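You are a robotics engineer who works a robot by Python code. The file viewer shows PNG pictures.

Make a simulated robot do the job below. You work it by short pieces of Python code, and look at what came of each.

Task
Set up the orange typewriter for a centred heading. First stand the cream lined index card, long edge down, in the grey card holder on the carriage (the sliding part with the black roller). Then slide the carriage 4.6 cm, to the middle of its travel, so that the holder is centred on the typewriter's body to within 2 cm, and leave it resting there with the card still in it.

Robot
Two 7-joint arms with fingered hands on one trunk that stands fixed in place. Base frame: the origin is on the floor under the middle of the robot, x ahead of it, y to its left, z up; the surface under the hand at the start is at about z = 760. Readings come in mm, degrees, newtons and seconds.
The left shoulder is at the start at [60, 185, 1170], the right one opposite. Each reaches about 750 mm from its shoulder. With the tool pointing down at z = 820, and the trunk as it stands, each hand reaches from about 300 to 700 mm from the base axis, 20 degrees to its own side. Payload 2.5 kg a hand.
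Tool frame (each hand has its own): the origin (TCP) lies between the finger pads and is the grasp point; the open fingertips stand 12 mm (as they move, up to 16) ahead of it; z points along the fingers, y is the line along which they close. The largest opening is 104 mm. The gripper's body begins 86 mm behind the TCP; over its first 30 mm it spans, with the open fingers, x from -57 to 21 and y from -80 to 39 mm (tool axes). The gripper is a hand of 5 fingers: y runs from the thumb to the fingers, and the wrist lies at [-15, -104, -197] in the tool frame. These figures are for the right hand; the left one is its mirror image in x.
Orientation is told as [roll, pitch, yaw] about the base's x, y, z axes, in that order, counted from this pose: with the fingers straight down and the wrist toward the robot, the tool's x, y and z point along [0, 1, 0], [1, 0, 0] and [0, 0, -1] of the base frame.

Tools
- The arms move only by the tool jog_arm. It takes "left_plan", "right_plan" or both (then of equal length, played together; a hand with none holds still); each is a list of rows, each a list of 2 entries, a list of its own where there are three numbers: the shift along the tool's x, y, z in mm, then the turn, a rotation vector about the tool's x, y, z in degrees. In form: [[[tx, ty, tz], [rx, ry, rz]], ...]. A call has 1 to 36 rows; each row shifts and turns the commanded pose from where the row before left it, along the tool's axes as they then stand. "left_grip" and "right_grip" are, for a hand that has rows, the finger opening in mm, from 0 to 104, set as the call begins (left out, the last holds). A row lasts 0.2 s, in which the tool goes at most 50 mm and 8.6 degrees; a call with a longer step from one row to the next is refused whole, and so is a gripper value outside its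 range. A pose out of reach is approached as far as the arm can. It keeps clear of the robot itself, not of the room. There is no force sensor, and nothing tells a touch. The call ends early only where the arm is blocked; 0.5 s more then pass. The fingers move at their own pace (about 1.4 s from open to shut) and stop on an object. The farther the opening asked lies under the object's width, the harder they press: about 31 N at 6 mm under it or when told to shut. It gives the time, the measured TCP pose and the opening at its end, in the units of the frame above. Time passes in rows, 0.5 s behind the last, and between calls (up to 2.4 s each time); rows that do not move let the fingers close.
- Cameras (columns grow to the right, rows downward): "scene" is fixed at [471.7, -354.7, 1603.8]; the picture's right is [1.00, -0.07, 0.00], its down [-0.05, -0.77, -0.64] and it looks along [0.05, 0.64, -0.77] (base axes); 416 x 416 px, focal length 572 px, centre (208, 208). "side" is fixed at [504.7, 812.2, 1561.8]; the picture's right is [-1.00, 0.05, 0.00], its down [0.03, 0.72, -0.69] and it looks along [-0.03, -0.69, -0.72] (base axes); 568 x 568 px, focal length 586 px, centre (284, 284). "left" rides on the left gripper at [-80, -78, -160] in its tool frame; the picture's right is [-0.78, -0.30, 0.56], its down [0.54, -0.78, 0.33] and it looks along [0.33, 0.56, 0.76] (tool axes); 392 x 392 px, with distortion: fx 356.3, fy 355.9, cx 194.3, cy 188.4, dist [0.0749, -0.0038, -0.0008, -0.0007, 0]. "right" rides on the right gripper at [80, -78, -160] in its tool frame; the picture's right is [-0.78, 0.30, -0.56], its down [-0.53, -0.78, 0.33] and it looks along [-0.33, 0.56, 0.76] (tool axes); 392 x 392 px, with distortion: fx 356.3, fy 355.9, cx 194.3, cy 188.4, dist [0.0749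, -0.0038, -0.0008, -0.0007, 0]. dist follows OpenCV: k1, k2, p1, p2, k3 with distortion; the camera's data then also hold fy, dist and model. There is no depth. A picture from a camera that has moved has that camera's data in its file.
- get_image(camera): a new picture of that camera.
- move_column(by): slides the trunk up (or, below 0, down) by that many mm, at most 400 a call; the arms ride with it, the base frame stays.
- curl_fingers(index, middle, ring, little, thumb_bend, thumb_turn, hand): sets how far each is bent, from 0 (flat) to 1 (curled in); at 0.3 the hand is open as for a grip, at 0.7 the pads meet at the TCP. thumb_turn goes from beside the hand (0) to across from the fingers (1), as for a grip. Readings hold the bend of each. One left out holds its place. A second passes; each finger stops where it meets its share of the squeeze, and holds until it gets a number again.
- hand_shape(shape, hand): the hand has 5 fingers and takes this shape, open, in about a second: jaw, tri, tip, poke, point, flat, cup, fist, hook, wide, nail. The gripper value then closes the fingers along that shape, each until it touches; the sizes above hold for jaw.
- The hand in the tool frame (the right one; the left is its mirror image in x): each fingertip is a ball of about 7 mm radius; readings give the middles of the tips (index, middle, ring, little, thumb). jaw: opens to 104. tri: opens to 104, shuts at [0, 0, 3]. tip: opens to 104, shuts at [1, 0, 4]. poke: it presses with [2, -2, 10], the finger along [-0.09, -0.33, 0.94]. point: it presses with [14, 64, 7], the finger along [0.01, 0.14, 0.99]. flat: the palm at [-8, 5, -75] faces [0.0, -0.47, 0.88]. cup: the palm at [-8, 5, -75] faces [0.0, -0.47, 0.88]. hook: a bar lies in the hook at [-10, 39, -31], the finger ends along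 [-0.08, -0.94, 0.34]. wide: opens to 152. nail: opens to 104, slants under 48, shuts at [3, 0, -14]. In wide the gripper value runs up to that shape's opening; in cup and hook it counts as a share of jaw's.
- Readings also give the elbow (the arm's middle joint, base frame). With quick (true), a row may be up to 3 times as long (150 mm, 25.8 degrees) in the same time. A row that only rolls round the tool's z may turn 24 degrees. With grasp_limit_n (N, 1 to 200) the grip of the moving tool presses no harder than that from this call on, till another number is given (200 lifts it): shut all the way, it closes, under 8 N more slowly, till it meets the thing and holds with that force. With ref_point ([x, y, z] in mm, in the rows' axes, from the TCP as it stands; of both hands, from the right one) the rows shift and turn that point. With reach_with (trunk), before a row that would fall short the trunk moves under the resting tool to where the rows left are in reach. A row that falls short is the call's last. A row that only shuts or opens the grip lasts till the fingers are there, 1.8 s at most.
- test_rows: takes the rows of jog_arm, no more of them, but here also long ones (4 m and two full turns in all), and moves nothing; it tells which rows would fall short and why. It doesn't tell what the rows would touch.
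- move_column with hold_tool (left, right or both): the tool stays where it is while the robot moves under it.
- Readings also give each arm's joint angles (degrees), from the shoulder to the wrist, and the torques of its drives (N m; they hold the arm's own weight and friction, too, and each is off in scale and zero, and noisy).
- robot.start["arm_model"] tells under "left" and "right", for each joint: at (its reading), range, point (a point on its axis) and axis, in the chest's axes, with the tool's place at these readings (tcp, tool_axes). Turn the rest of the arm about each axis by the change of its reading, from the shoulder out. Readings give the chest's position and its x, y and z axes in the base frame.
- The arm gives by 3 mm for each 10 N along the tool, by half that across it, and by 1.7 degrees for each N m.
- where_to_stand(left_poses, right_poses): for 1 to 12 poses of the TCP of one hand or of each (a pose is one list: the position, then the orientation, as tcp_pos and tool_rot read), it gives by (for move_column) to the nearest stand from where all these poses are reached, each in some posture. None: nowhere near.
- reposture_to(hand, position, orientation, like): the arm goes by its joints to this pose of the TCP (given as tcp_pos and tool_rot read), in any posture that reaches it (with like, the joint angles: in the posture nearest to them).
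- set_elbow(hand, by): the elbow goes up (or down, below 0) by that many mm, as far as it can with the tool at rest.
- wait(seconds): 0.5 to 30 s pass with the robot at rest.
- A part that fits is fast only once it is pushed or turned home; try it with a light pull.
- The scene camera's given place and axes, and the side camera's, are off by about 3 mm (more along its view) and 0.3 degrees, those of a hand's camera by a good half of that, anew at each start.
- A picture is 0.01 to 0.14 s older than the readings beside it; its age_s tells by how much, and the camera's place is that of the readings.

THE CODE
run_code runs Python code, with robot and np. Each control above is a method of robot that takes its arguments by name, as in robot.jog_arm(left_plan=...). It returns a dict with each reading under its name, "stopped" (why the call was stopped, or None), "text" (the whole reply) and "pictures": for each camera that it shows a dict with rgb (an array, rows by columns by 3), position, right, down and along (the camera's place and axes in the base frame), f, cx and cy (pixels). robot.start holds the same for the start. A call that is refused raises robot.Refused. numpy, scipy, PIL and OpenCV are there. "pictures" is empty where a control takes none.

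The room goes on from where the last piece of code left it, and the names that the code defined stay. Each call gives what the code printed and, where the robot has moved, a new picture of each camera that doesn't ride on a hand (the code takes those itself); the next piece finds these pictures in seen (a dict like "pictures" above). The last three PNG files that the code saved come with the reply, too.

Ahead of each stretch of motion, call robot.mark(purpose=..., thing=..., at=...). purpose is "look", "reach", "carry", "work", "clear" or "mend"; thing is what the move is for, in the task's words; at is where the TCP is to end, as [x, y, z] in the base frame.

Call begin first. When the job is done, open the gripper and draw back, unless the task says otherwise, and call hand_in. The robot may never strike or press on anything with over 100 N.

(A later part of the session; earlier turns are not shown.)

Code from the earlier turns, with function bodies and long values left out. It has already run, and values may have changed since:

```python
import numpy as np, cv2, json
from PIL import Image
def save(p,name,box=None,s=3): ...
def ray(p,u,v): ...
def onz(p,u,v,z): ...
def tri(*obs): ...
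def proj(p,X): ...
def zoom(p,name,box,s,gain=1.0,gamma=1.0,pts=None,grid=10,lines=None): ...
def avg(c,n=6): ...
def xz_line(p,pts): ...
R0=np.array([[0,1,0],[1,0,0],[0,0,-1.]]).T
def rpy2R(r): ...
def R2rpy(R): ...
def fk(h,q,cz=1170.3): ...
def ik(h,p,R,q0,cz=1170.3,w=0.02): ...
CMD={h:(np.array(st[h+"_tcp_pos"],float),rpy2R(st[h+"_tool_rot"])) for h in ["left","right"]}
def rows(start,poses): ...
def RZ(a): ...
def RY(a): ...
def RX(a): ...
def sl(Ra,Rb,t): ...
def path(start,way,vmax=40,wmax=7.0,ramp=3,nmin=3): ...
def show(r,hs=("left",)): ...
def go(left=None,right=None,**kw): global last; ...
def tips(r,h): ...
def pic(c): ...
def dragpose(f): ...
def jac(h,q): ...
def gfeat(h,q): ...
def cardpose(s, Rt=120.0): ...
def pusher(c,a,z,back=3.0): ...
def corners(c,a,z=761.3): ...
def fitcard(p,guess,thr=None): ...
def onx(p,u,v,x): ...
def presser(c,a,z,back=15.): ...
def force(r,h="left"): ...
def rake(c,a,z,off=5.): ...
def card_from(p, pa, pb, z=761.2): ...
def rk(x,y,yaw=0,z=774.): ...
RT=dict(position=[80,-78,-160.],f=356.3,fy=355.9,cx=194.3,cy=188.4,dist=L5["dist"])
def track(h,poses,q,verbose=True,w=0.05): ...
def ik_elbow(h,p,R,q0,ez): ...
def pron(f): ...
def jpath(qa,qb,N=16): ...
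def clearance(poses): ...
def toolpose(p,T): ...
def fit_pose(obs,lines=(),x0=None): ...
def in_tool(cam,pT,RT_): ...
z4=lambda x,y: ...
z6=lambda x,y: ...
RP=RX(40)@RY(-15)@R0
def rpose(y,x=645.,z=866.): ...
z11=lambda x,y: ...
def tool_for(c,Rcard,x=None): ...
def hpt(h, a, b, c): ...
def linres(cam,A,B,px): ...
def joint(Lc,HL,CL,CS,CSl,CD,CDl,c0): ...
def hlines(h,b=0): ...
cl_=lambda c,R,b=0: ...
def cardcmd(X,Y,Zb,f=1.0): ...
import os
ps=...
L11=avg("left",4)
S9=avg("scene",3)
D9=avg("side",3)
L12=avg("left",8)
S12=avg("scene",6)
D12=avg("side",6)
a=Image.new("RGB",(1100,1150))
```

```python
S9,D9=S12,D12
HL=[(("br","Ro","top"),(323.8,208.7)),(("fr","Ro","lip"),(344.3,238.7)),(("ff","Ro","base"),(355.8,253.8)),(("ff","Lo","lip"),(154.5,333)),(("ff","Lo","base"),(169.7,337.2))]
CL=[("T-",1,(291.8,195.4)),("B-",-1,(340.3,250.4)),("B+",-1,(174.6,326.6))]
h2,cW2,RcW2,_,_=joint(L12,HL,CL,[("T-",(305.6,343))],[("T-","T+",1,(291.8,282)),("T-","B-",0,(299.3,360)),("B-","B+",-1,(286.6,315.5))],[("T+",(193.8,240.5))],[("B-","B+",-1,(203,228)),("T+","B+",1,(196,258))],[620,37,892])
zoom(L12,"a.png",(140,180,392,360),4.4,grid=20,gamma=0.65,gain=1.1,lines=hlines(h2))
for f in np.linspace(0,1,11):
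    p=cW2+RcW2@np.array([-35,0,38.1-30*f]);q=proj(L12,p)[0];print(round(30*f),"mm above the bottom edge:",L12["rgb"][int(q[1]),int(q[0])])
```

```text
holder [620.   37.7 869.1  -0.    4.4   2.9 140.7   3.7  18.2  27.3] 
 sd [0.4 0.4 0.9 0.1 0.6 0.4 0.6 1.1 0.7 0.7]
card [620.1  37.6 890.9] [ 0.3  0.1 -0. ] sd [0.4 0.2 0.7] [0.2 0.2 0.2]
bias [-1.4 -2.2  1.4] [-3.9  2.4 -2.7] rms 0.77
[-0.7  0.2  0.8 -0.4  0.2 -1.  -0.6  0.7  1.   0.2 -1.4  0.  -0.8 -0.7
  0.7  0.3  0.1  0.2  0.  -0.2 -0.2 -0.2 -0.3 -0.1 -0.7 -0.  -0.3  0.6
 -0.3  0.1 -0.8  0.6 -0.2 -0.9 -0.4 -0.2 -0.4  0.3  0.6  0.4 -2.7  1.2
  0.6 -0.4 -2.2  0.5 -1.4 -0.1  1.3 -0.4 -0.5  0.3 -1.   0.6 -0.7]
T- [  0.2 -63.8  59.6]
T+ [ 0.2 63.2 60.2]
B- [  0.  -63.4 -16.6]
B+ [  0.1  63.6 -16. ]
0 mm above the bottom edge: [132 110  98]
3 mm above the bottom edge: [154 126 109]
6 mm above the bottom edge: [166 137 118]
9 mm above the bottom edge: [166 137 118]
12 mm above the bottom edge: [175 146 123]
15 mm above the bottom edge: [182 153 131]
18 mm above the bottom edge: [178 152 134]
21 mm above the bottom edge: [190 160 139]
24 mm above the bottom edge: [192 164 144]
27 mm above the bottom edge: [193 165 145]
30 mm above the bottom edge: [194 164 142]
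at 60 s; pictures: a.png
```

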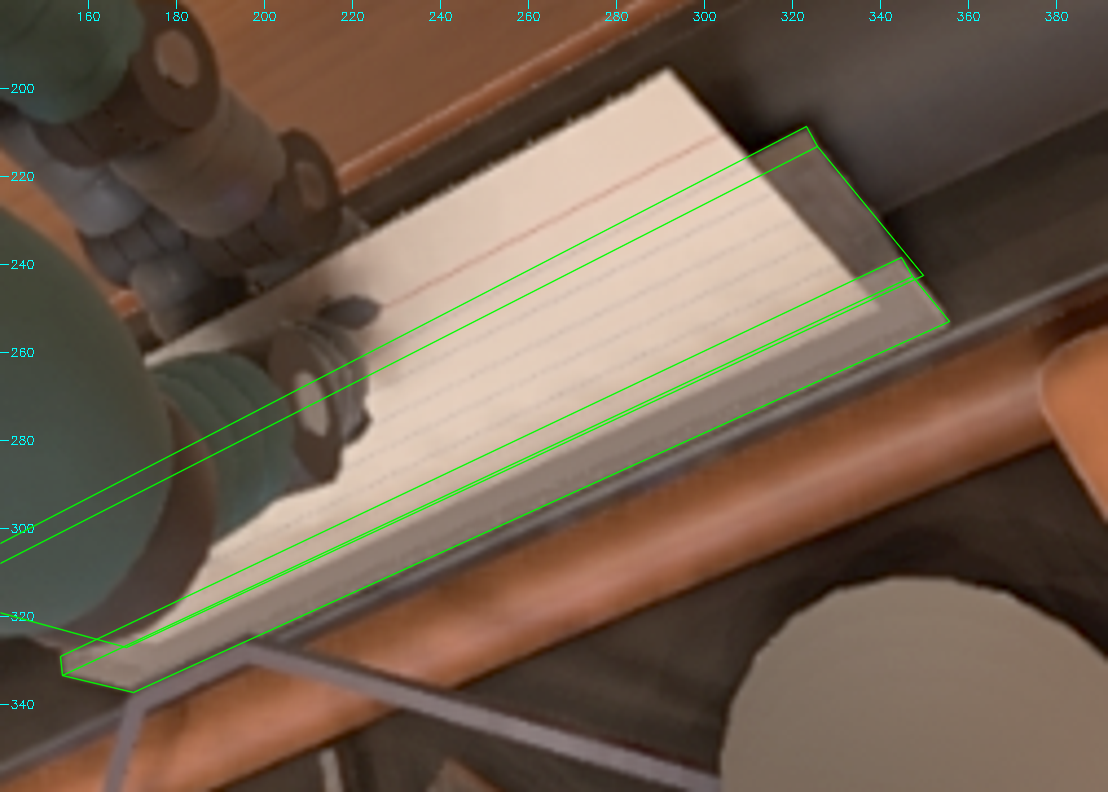

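```python
pc,Rc=CMD["left"]
away=path((pc,Rc),[(pc+[0,0,42],Rc),(np.array([570,90,1030.]),sl(Rc,R0,0.6)),(np.array([450,230,1070.]),R0)],vmax=40,ramp=3)
plan=[(pc,Rc)]*4+away
tx=robot.test_rows(left_plan=rows(CMD["left"],plan))["text"];print(len(plan),tx)
print(np.array([p for p,_ in away]))
if tx.startswith("every"):
    robot.mark(purpose="clear",thing="cream lined index card",at=[450.,230.,1070.])
    r=go(left=plan,left_grip=45)
    S13=avg("scene",6);D13=avg("side",6);L13=avg("left",4)
    zoom(S13,"a.png",(120,205,370,416),4.4,gamma=0.8,grid=20);zoom(D13,"b.png",(140,120,280,375),4.4,gamma=0.8,grid=20);zoom(L13,"c.png",(192,60,392,330),4,gamma=0.8,grid=20)
```

```text
16 every row is in reach
left fingertips at the last pose, as now bent (base frame): [[450.0, 221.0, 1066.0], [451.0, 238.0, 1067.0], [442.0, 255.0, 1136.0], [440.0, 267.0, 1141.0], [439.0, 229.0, 1068.0]]
[[ 624.2   30.6  926.4]
 [ 624.2   30.6  947.1]
 [ 619.9   35.3  978.6]
 [ 602.2   54.5 1003.9]
 [ 581.1   77.7 1022.5]
 [ 558.7  102.8 1036.6]
 [ 536.   128.7 1048.5]
 [ 513.   155.4 1058.2]
 [ 489.8  182.7 1065.2]
 [ 468.7  207.6 1068.9]
 [ 455.5  223.5 1069.9]
 [ 450.   230.  1070. ]]
t 65.6 stopped None chest [4.4, 1.1, 1170.9]
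left tcp [448.8, 229.2, 1070.7] [0.1, -0.1, 0.1] w 45.6 | cmd [ 450.  230. 1070.] [0. 0. 0.]
  tips [[-9.2, 30.5, 4.0], [8.3, 28.7, 4.0], [25.2, -6.7, -54.4], [36.6, -8.1, -62.1], [-0.7, -31.0, 3.5]] bend [0.53, 0.53, 0.95, 0.96, 0.52, 1.0]
  q [126.1, 67.3, -109.4, 119.1, 79.2, -72.5, 53.6] tau [7.17, -3.21, 4.38, -2.3, -0.61, 0.5, 0.08] elbow [163.1, 427.2, 1238.4]
at 66 s; pictures: scene, side, a.png, b.png, c.png
```

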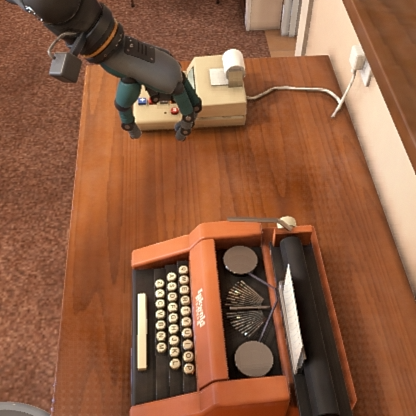

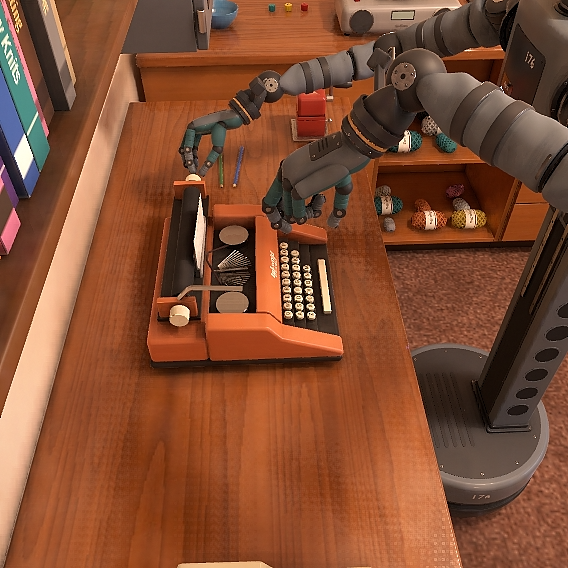

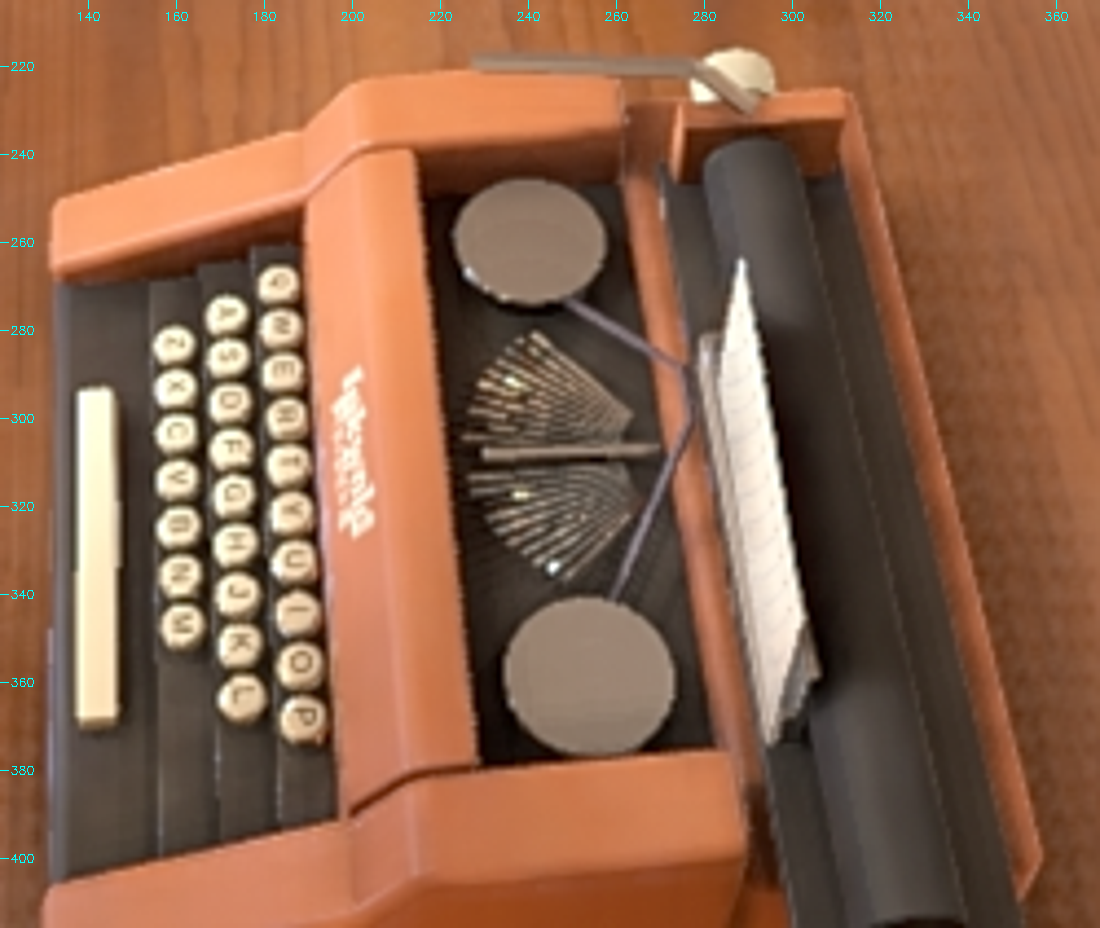

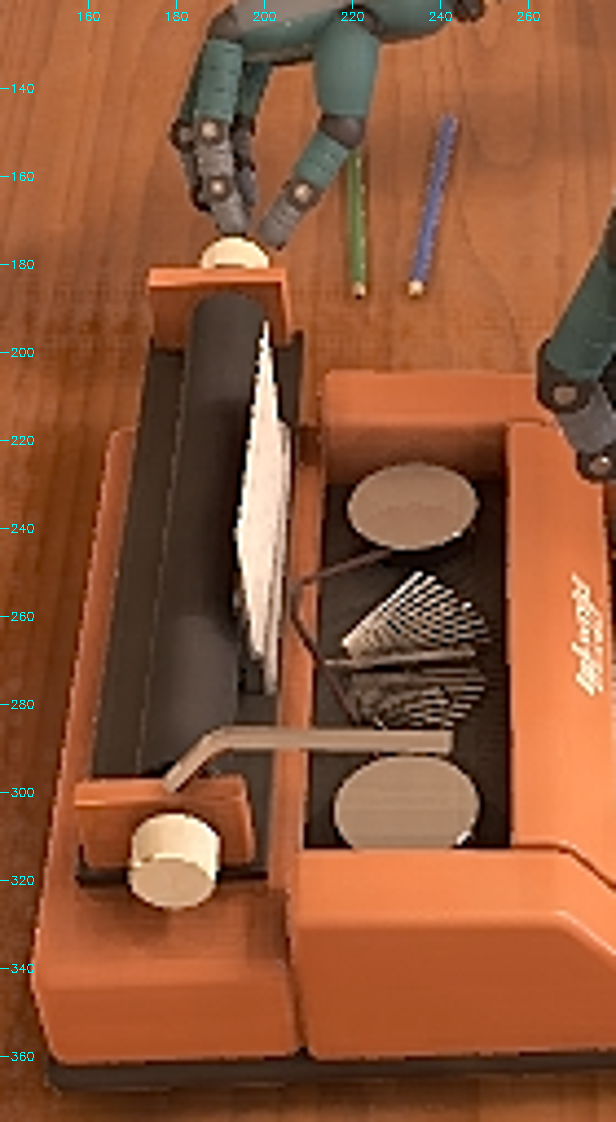

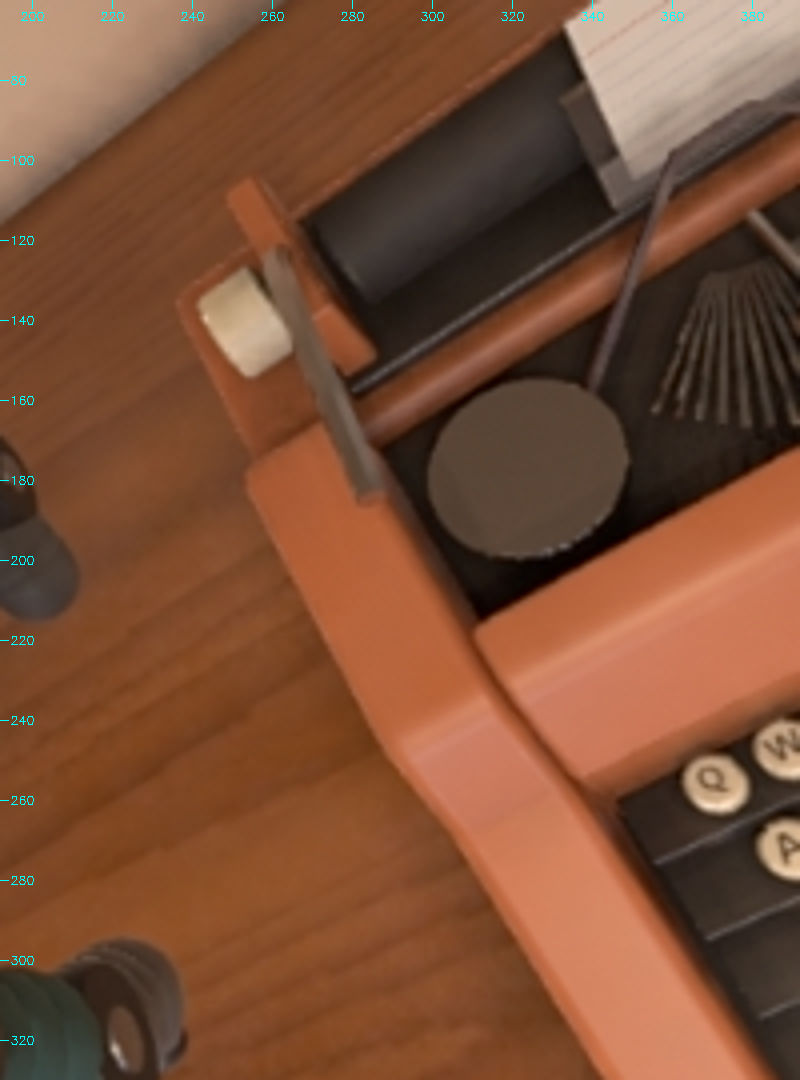

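```python
spL=tri((S13,120+530/4.4,205+241/4.4),(D13,140+406/4.4,120+805/4.4));spR=tri((S13,120+590/4.4,205+676/4.4),(D13,140+412/4.4,120+505/4.4))
print(spL,spR,"body centre",(spL[0][1]+spR[0][1])/2)
hl_=tri((S13,287.3,270.3),(D13,194.2,257.8))[0];hr_=tri((S13,305,359.3),(D13,199,204.3))[0];print("holder centre",(hl_[1]+hr_[1])/2)
R13=avg("right",4)
pT,RT2=toolpose(R13,RT);print(pT,R2rpy(RT2))
tipW=pT+RT2@np.array([6.1,9.5,4.3]);print("index",tipW,proj(R13,tipW))
dpx=proj(R13,tipW)[0]-np.array([175,233.2]);print("bias px",dpx)
for x in (642,645,648): print(onx(R13,273/2.5+dpx[0],577/2.5+dpx[1],x))
print("plate",tri((R13,168/2.5+dpx[0],414/2.5+dpx[1]),(D13,174,184.3)),tri((R13,207/2.5+dpx[0],417/2.5+dpx[1]),(D13,174,181.3)),tri((R13,92/2.5+dpx[0],605/2.5+dpx[1]),(D13,204.7,181.2)))
zoom(R13,"a.png",(0,140,260,320),4,grid=20,gamma=0.8)
pr=path(CMD["right"],[rpose(-150)],vmax=10,ramp=2)
pr+=[rpose(y) for y in np.linspace(-146,-102,10)]
print(robot.test_rows(right_plan=rows(CMD["right"],pr))["text"])
```

```text
(array([560.4, 166.8, 843. ]), [1.0, 1.0]) (array([561. ,  -3.3, 841.7]), [1.6, 1.6]) body centre 81.75
holder centre 38.05
[ 635.9 -186.3  863.7] [ 40.9 -11.6  -9.6]
index [ 646.2 -180.5  866.3] [[179.7 235.2]]
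bias px [4.7 2. ]
[ 642.  -144.3  868.2]
[ 645.  -142.6  864.5]
[ 648.  -141.   860.9]
plate (array([ 674. , -109.5,  883.1]), [2.5, 2.5]) (array([ 674.5, -119.1,  882.9]), [2.2, 2.2]) (array([ 616.4, -117.8,  881.9]), [2.8, 2.8])
every row is in reach
right fingertips at the last pose, as now bent (base frame): [[647.0, -104.0, 867.0], [647.0, -117.0, 856.0], [647.0, -132.0, 849.0], [645.0, -151.0, 848.0], [629.0, -106.0, 860.0]]
at 66 s; pictures: scene, side, a.png
```

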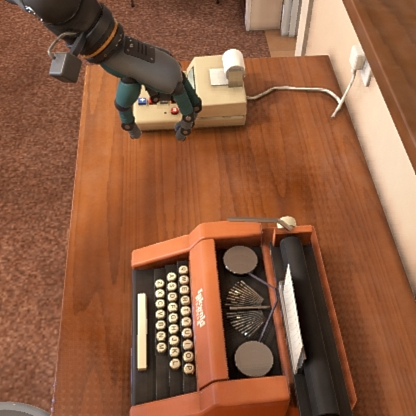

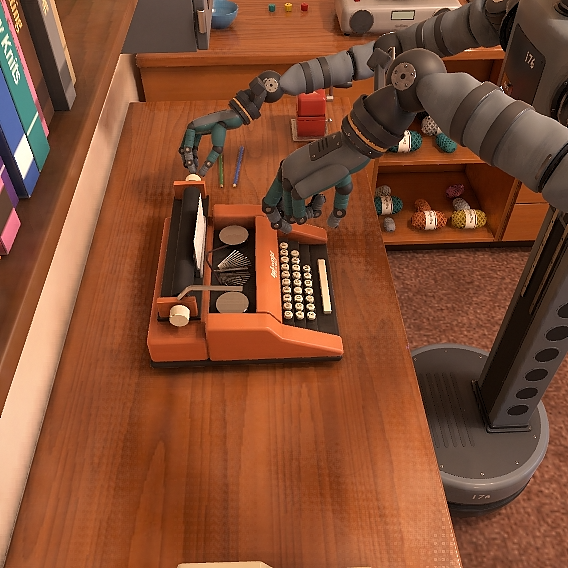

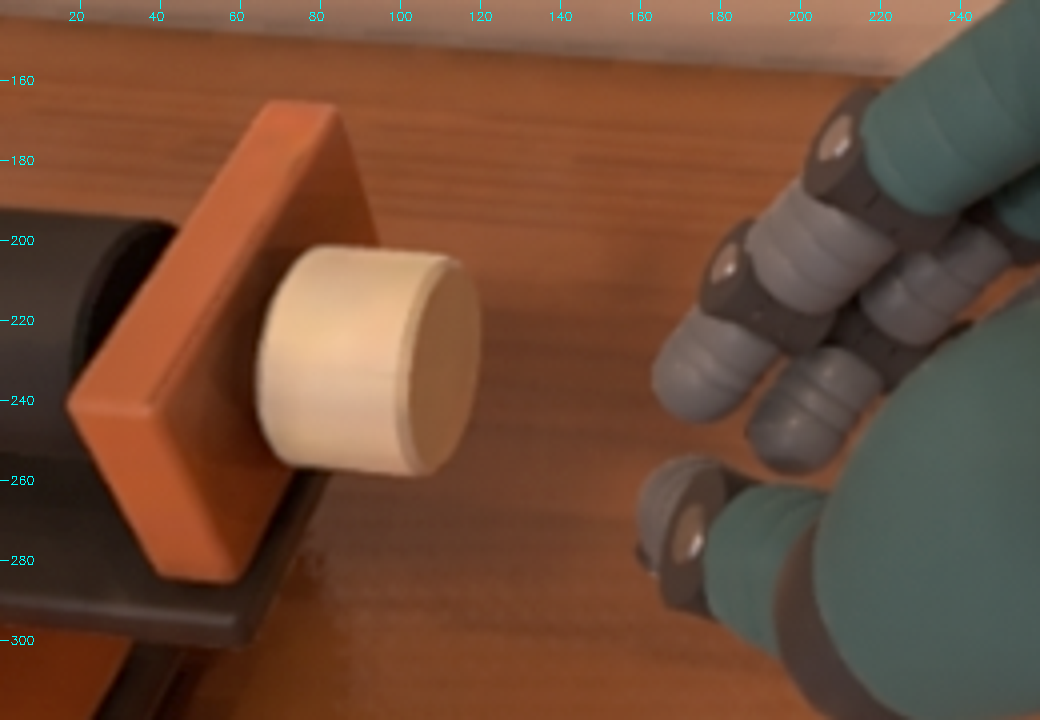

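```python
rq=lambda y:rpose(y,649.,867.5)
robot.mark(purpose="reach",thing="carriage",at=[float(v) for v in rq(-151)[0]])
r=go(right=path(CMD["right"],[rq(-152)],vmax=10,ramp=2));print(tips(r,"right"))
robot.mark(purpose="work",thing="carriage",at=[float(v) for v in rq(-104)[0]])
r=go(right=[rq(y) for y in (-149.5,-146,-142,-139,-137.5)]);print(tips(r,"right"))
R14=avg("right",3);D14=avg("side",3)
zoom(R14,"a.png",(0,140,260,320),4,grid=20,gamma=0.8);zoom(D14,"b.png",(140,120,280,375),4.4,gamma=0.8,grid=20)
```

```text
t 67.0 stopped None chest [4.5, 1.2, 1170.9]
right tcp [641.4, -160.2, 865.4] [40.9, -11.6, -9.7] w 5.0 | cmd [ 641.2 -157.9  865.2] [ 41.  -11.4  -9.8]
  tips [[6.1, 9.8, 4.3], [-11.2, 8.6, 3.8], [-27.5, 10.2, -0.1], [-43.7, 10.5, -11.6], [0.2, -9.6, 3.1]] bend [0.68, 0.68, 0.68, 0.69, 0.68, 1.0]
  q [48.7, 35.8, -52.9, 60.5, -97.9, 22.4, -161.7] tau [8.48, 1.79, 2.83, 2.7, 0.23, -0.97, -0.1] elbow [241.7, -332.1, 1031.2]
[[ 652.  -154.5  868.1]
 [ 650.7 -167.9  857.1]
 [ 651.3 -183.   849.9]
 [ 648.6 -202.7  848.1]
 [ 632.9 -156.5  861.3]]
t 68.5 stopped None chest [4.5, 1.0, 1170.9]
right tcp [640.1, -145.3, 867.2] [40.9, -11.6, -9.7] w 4.4 | cmd [ 641.2 -143.4  865.2] [ 41.  -11.4  -9.8]
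  tips [[6.1, 9.8, 4.3], [-11.2, 8.6, 3.8], [-27.5, 10.2, -0.1], [-43.7, 10.5, -11.6], [0.2, -9.6, 3.1]] bend [0.69, 0.68, 0.68, 0.69, 0.68, 1.0]
  q [49.1, 34.8, -54.3, 61.6, -103.1, 21.5, -155.8] tau [8.93, 0.89, 2.92, 2.72, 0.22, -0.94, -0.1] elbow [242.5, -327.2, 1028.2]
[[ 650.7 -139.6  869.9]
 [ 649.4 -153.   858.9]
 [ 650.  -168.1  851.7]
 [ 647.3 -187.8  849.9]
 [ 631.6 -141.6  863.1]]
at 68 s; pictures: scene, side, a.png, b.png
```

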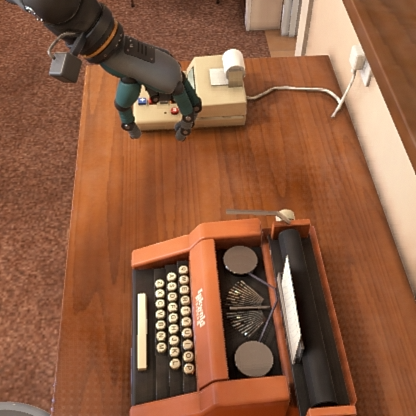

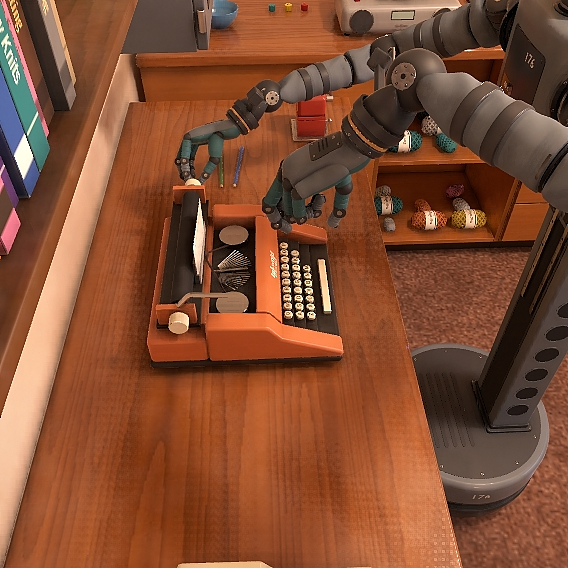

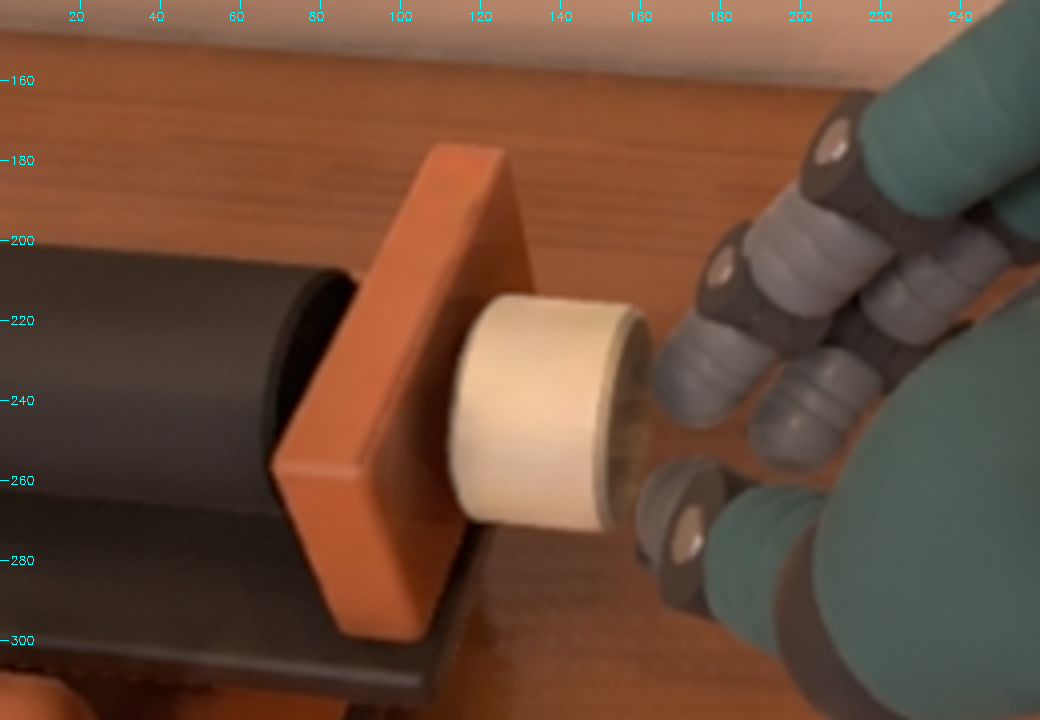

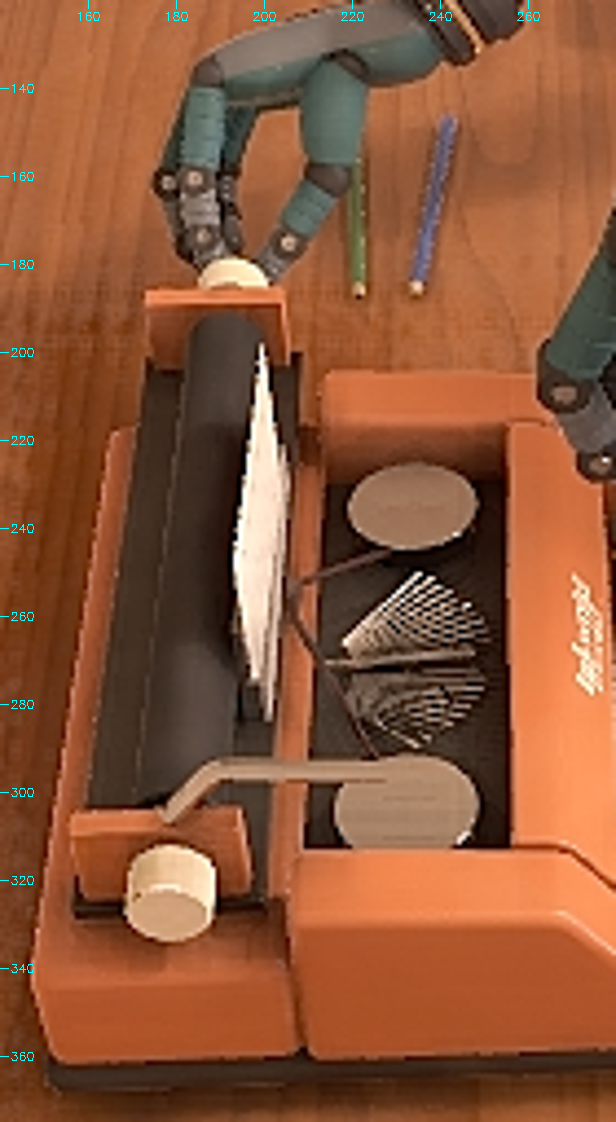

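```python
def carriage_shift(Dn,Sn=None):
    out=[]
    for ref,new,box,z in ((D13,Dn,(160,296,196,328),875),(D13,Dn,(176,181,205,196),880))+(((S13,Sn,(232,213,312,236),895),) if Sn else ()):
        uu,vv=np.meshgrid(np.arange(box[0],box[2])+.5,np.arange(box[1],box[3])+.5)
        W=np.array([onz(ref,a,b,z) for a,b in zip(uu.ravel(),vv.ravel())]);t=ref["rgb"][box[1]:box[3],box[0]:box[2]].astype(np.float32).reshape(-1,3);t-=t.mean(0)
        best=[]
        for dy in np.arange(-5,70,0.25):
            q=(proj(new,W+[0,dy,0])-.5).astype(np.float32)
            s=cv2.remap(new["rgb"].astype(np.float32),q[:,0].reshape(uu.shape),q[:,1].reshape(uu.shape),cv2.INTER_LINEAR).reshape(-1,3);s-=s.mean(0)
            best.append(((s*t).sum()/np.linalg.norm(s)/np.linalg.norm(t),dy))
        c,dy=max(best);out.append((float(dy),round(float(c),2)))
    return out
S14=avg("scene",3);print(carriage_shift(D14,S14))
print(onx(R14,155.3+dpx[0],245+dpx[1],645))
zoom(R14,"a.png",(130,200,200,300),10,grid=10,gamma=0.7)
```

```text
[(14.75, 0.96), (15.5, 0.93), (14.0, 0.9)]
[ 645.  -130.6  864. ]
at 68 s; pictures: a.png
```

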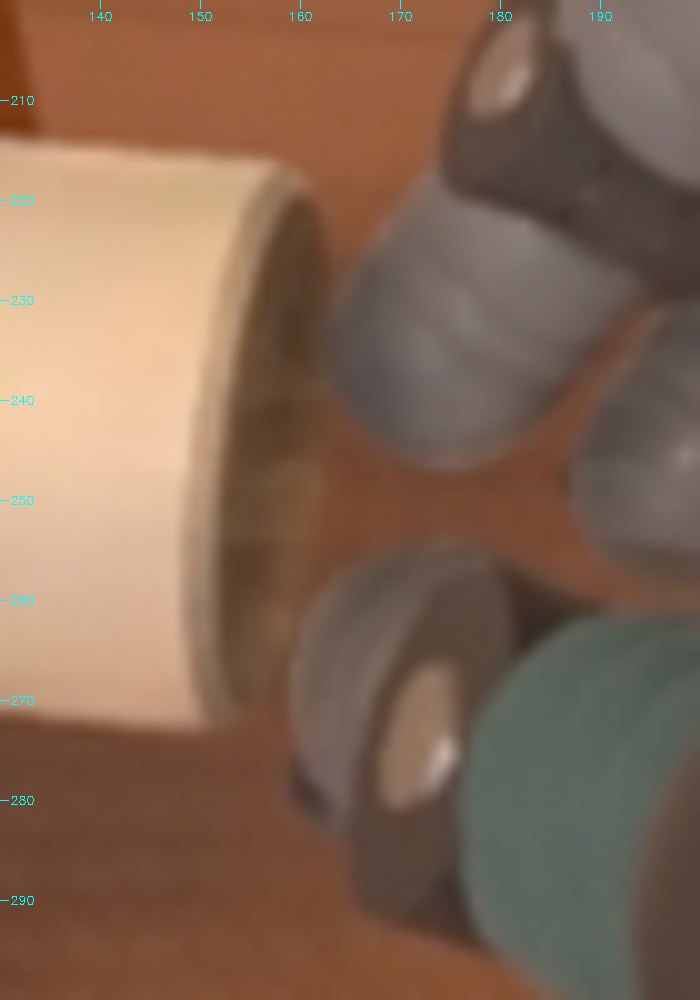

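```python
ys=-137.5+np.cumsum([2.5,4.5,5.5,5.5,5,4,2.5,1.3,0.5])
r=go(right=[rq(y) for y in ys]);print(tips(r,"right"))
R14=avg("right",3);D14=avg("side",4);S14=avg("scene",4);print(carriage_shift(D14,S14))
zoom(R14,"a.png",(0,140,260,320),4,grid=20,gamma=0.8);zoom(D14,"b.png",(140,140,280,375),4.4,gamma=0.8,grid=20)
```

```text
t 70.7 stopped None chest [4.5, 1.3, 1170.9]
right tcp [641.0, -112.1, 865.9] [40.9, -11.6, -9.6] w 5.1 | cmd [ 641.2 -112.1  865.2] [ 41.  -11.4  -9.8]
  tips [[6.1, 9.8, 4.3], [-11.2, 8.6, 3.8], [-27.5, 10.2, -0.1], [-43.7, 10.5, -11.6], [0.2, -9.6, 3.1]] bend [0.69, 0.68, 0.68, 0.69, 0.68, 1.0]
  q [49.1, 31.7, -54.9, 63.5, -115.9, 21.8, -143.3] tau [9.03, 0.79, 3.01, 2.69, 0.14, -1.13, -0.1] elbow [248.9, -315.0, 1022.7]
[[ 651.6 -106.4  868.6]
 [ 650.3 -119.7  857.6]
 [ 650.9 -134.9  850.4]
 [ 648.3 -154.5  848.6]
 [ 632.5 -108.5  861.8]]
[(46.25, 0.9), (46.5, 0.92), (46.0, 0.81)]
at 71 s; pictures: scene, side, a.png, b.png
```

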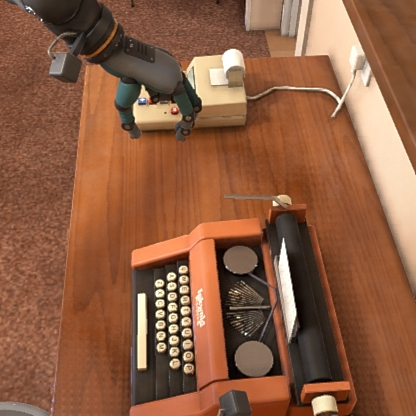

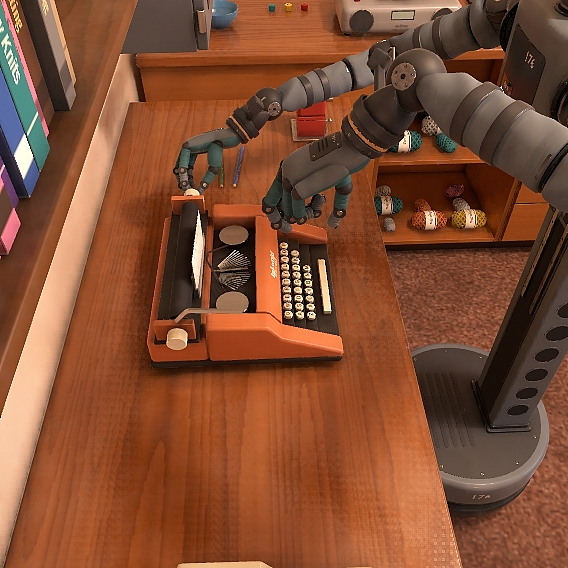

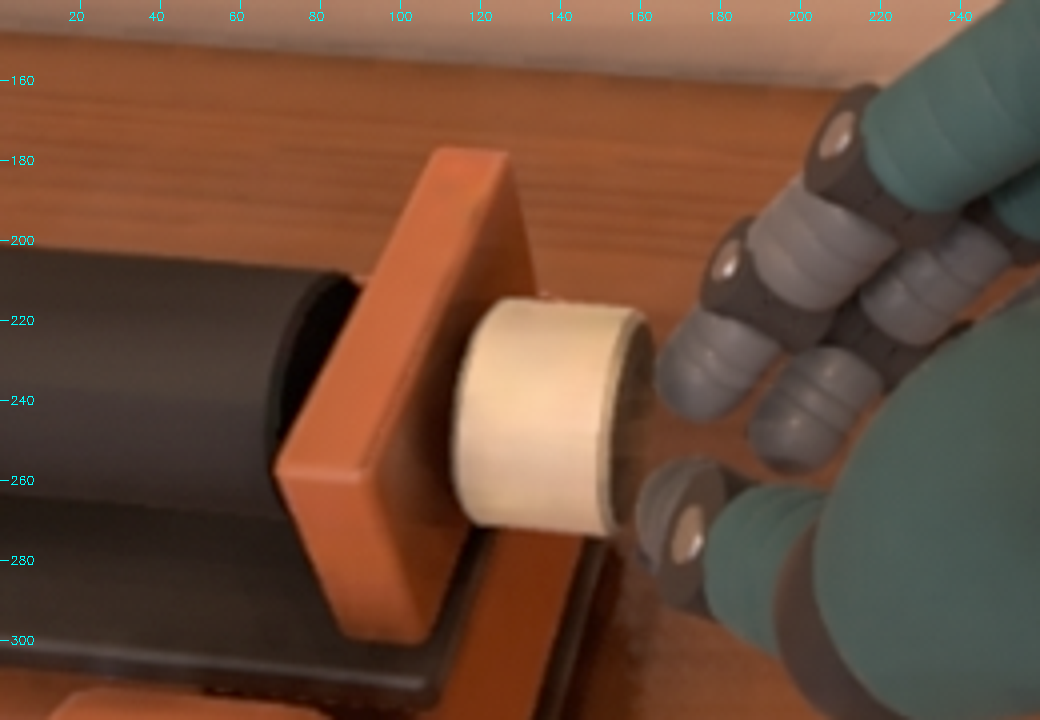

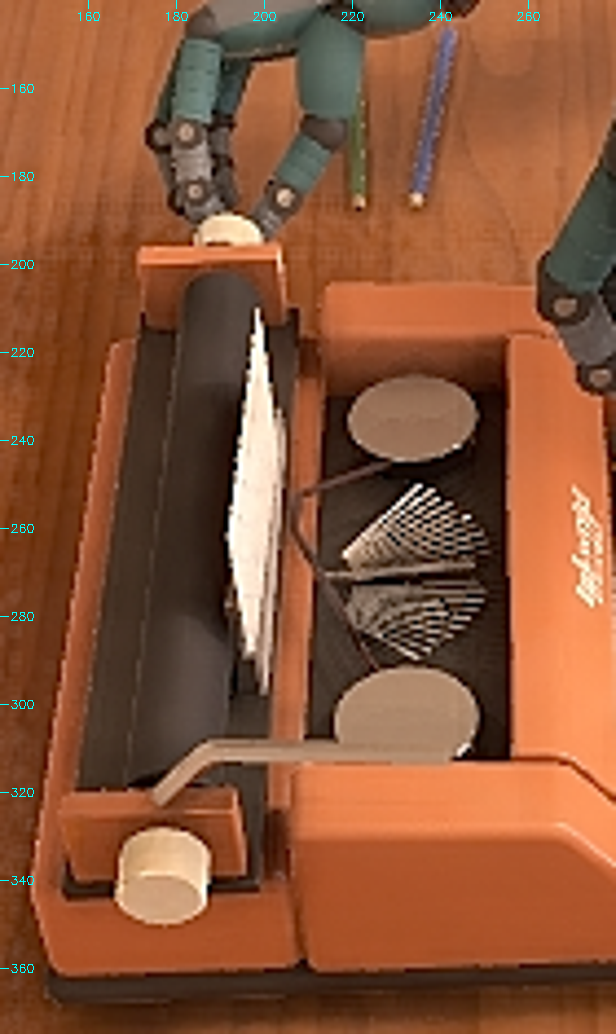

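```python
y0=ys[-1]
b1=[(rq(y0-4)[0],RP),(rq(y0-14)[0]+[-1,0,2],RP),(rq(y0-26)[0]+[-4,0,8],RP)]
endp=(np.array([490.,-215,1040.]),sl(RP,R0,0.7))
b2=path(b1[-1],[(b1[-1][0]+[-35,-30,70],sl(RP,R0,0.25)),endp],vmax=38,wmax=6,ramp=2)
tx=robot.test_rows(right_plan=rows(CMD["right"],b1+b2))["text"];print(len(b2),tx)
if tx.startswith("every"):
    robot.mark(purpose="clear",thing="carriage",at=[490.,-215.,1040.])
    go(right=b1);r=go(right=b2,right_grip=90)
    D15=avg("side",4);S15=avg("scene",4);R15=avg("right",3);L15=avg("left",3);print(carriage_shift(D15,S15))
    zoom(S15,"a.png",(200,185,370,416),4.6,gamma=0.8,grid=20);zoom(D15,"b.png",(140,140,350,375),4.4,gamma=0.8,grid=20);zoom(L15,"c.png",(192,30,392,230),5,gamma=0.8,grid=20)
```

```text
8 every row is in reach
right fingertips at the last pose, as now bent (base frame): [[500.0, -210.0, 1038.0], [499.0, -226.0, 1035.0], [500.0, -243.0, 1035.0], [499.0, -261.0, 1044.0], [480.0, -215.0, 1036.0]]
t 71.7 stopped None chest [4.3, 1.1, 1170.9]
right tcp [636.7, -139.8, 874.1] [40.9, -11.6, -9.6] w 5.0 | cmd [ 637.2 -138.1  873.2] [ 41.  -11.4  -9.8]
  tips [[6.1, 9.8, 4.3], [-11.2, 8.6, 3.8], [-27.5, 10.2, -0.1], [-43.7, 10.5, -11.6], [0.2, -9.6, 3.1]] bend [0.69, 0.68, 0.68, 0.69, 0.68, 1.0]
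  q [49.2, 36.1, -55.0, 65.2, -108.4, 22.1, -149.0] tau [9.35, 1.77, 3.26, 2.44, 0.25, -0.97, -0.15] elbow [240.2, -332.9, 1027.4]
t 73.9 stopped None chest [3.5, 0.3, 1169.8]
right tcp [490.4, -218.3, 1038.9] [12.2, -4.3, -2.1] w 90.4 | cmd [ 490. -215. 1040.] [12.  -4.1 -2. ]
  tips [[5.6, 52.3, 3.7], [-10.8, 52.3, 4.3], [-26.5, 51.2, 0.4], [-42.9, 52.4, -15.6], [-0.5, -52.2, 3.6]] bend [0.35, 0.36, 0.36, 0.36, 0.35, 0.98]
  q [67.0, 65.2, -50.3, 113.8, -114.1, 74.0, -130.2] tau [5.99, 1.31, 3.74, 0.62, -0.45, -0.84, -0.15] elbow [181.1, -426.2, 1133.0]
[(46.25, 0.9), (46.5, 0.92), (46.0, 0.8)]
at 74 s; pictures: scene, side, a.png, b.png, c.png
```

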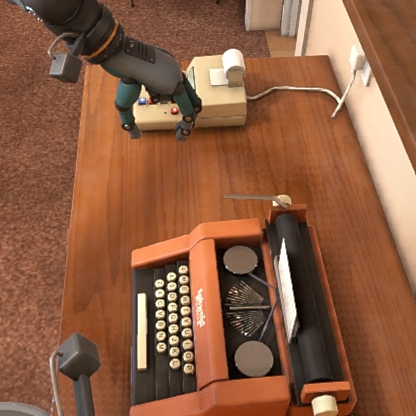

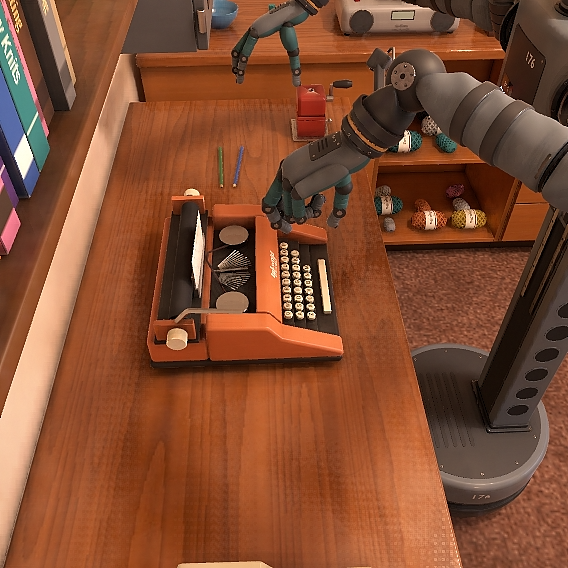

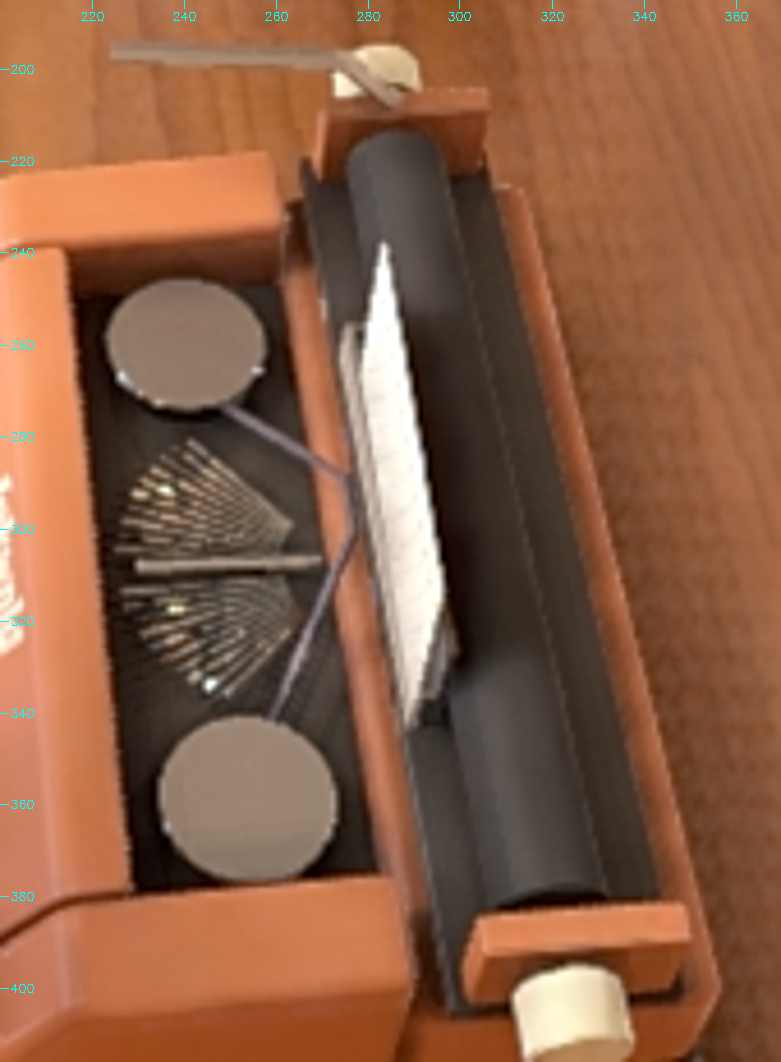

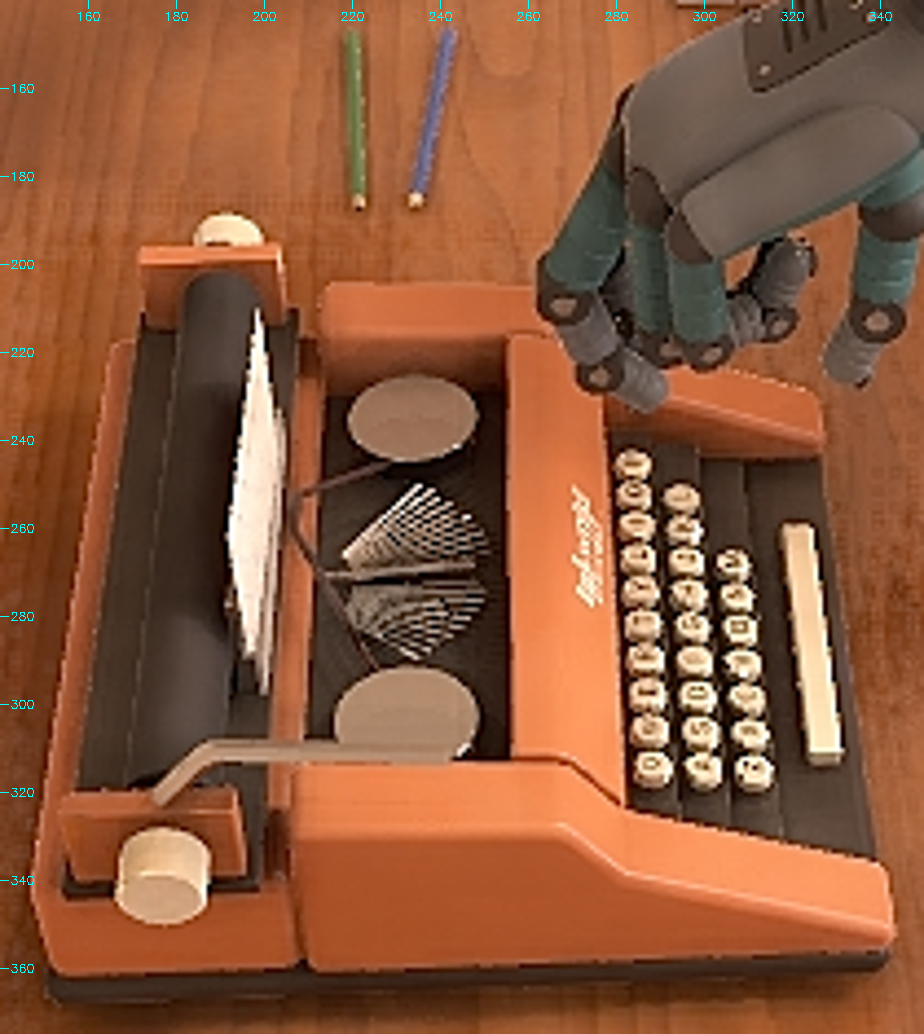

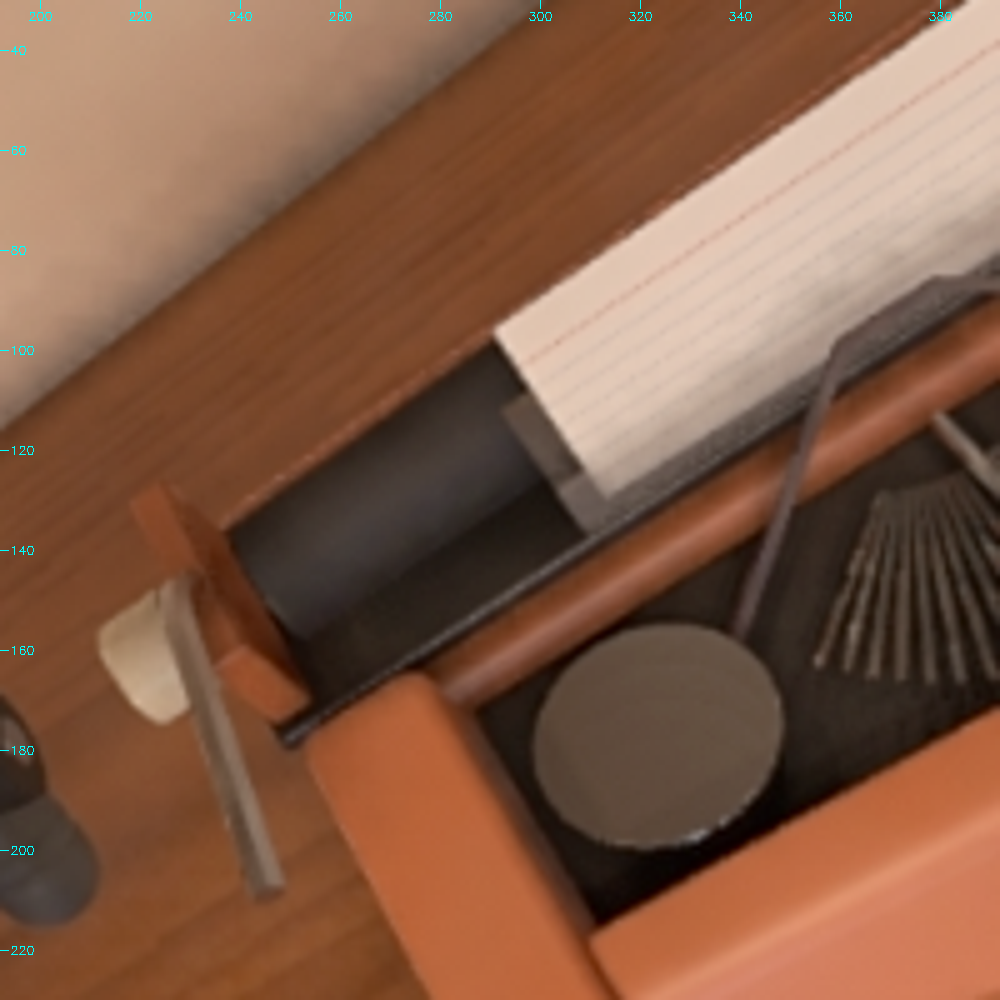

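```python
TLc=tri((S15,200+384/4.6,185+241/4.6),(D15,140+229/4.4,140+537/4.4),(L15,192+493/5,30+327/5));print("top left",TLc)
TRc=tri((S15,200+445/4.6,185+590/4.6),(D15,140+258/4.4,140+305/4.4));print("top right",TRc)
print("card centre y",(TLc[0][1]+TRc[0][1])/2,"body centre 81.8")
print("bottom left on z=848..850",onz(L15,192+608/5,30+499/5,848),onz(L15,192+608/5,30+499/5,851),"lip bottom left front",onz(L15,192+590/5,30+537/5,848),"lip top left rear",onz(L15,192+556/5,30+484/5,868))
```

```text
top left (array([620. , 147.5, 923.6]), [0.3, 3.3, 3.2])
top right (array([616. ,  19.8, 922.9]), [2.1, 2.1])
card centre y 83.65 body centre 81.8
bottom left on z=848..850 [622.4 146.5 848. ] [620.4 146.5 851. ] lip bottom left front [616.1 154.5 848. ] lip top left rear [620.6 153.9 868. ]
at 74 s; pictures: none, as the robot has not moved
```

Request:
hand_in()

```text
Handed in.
```

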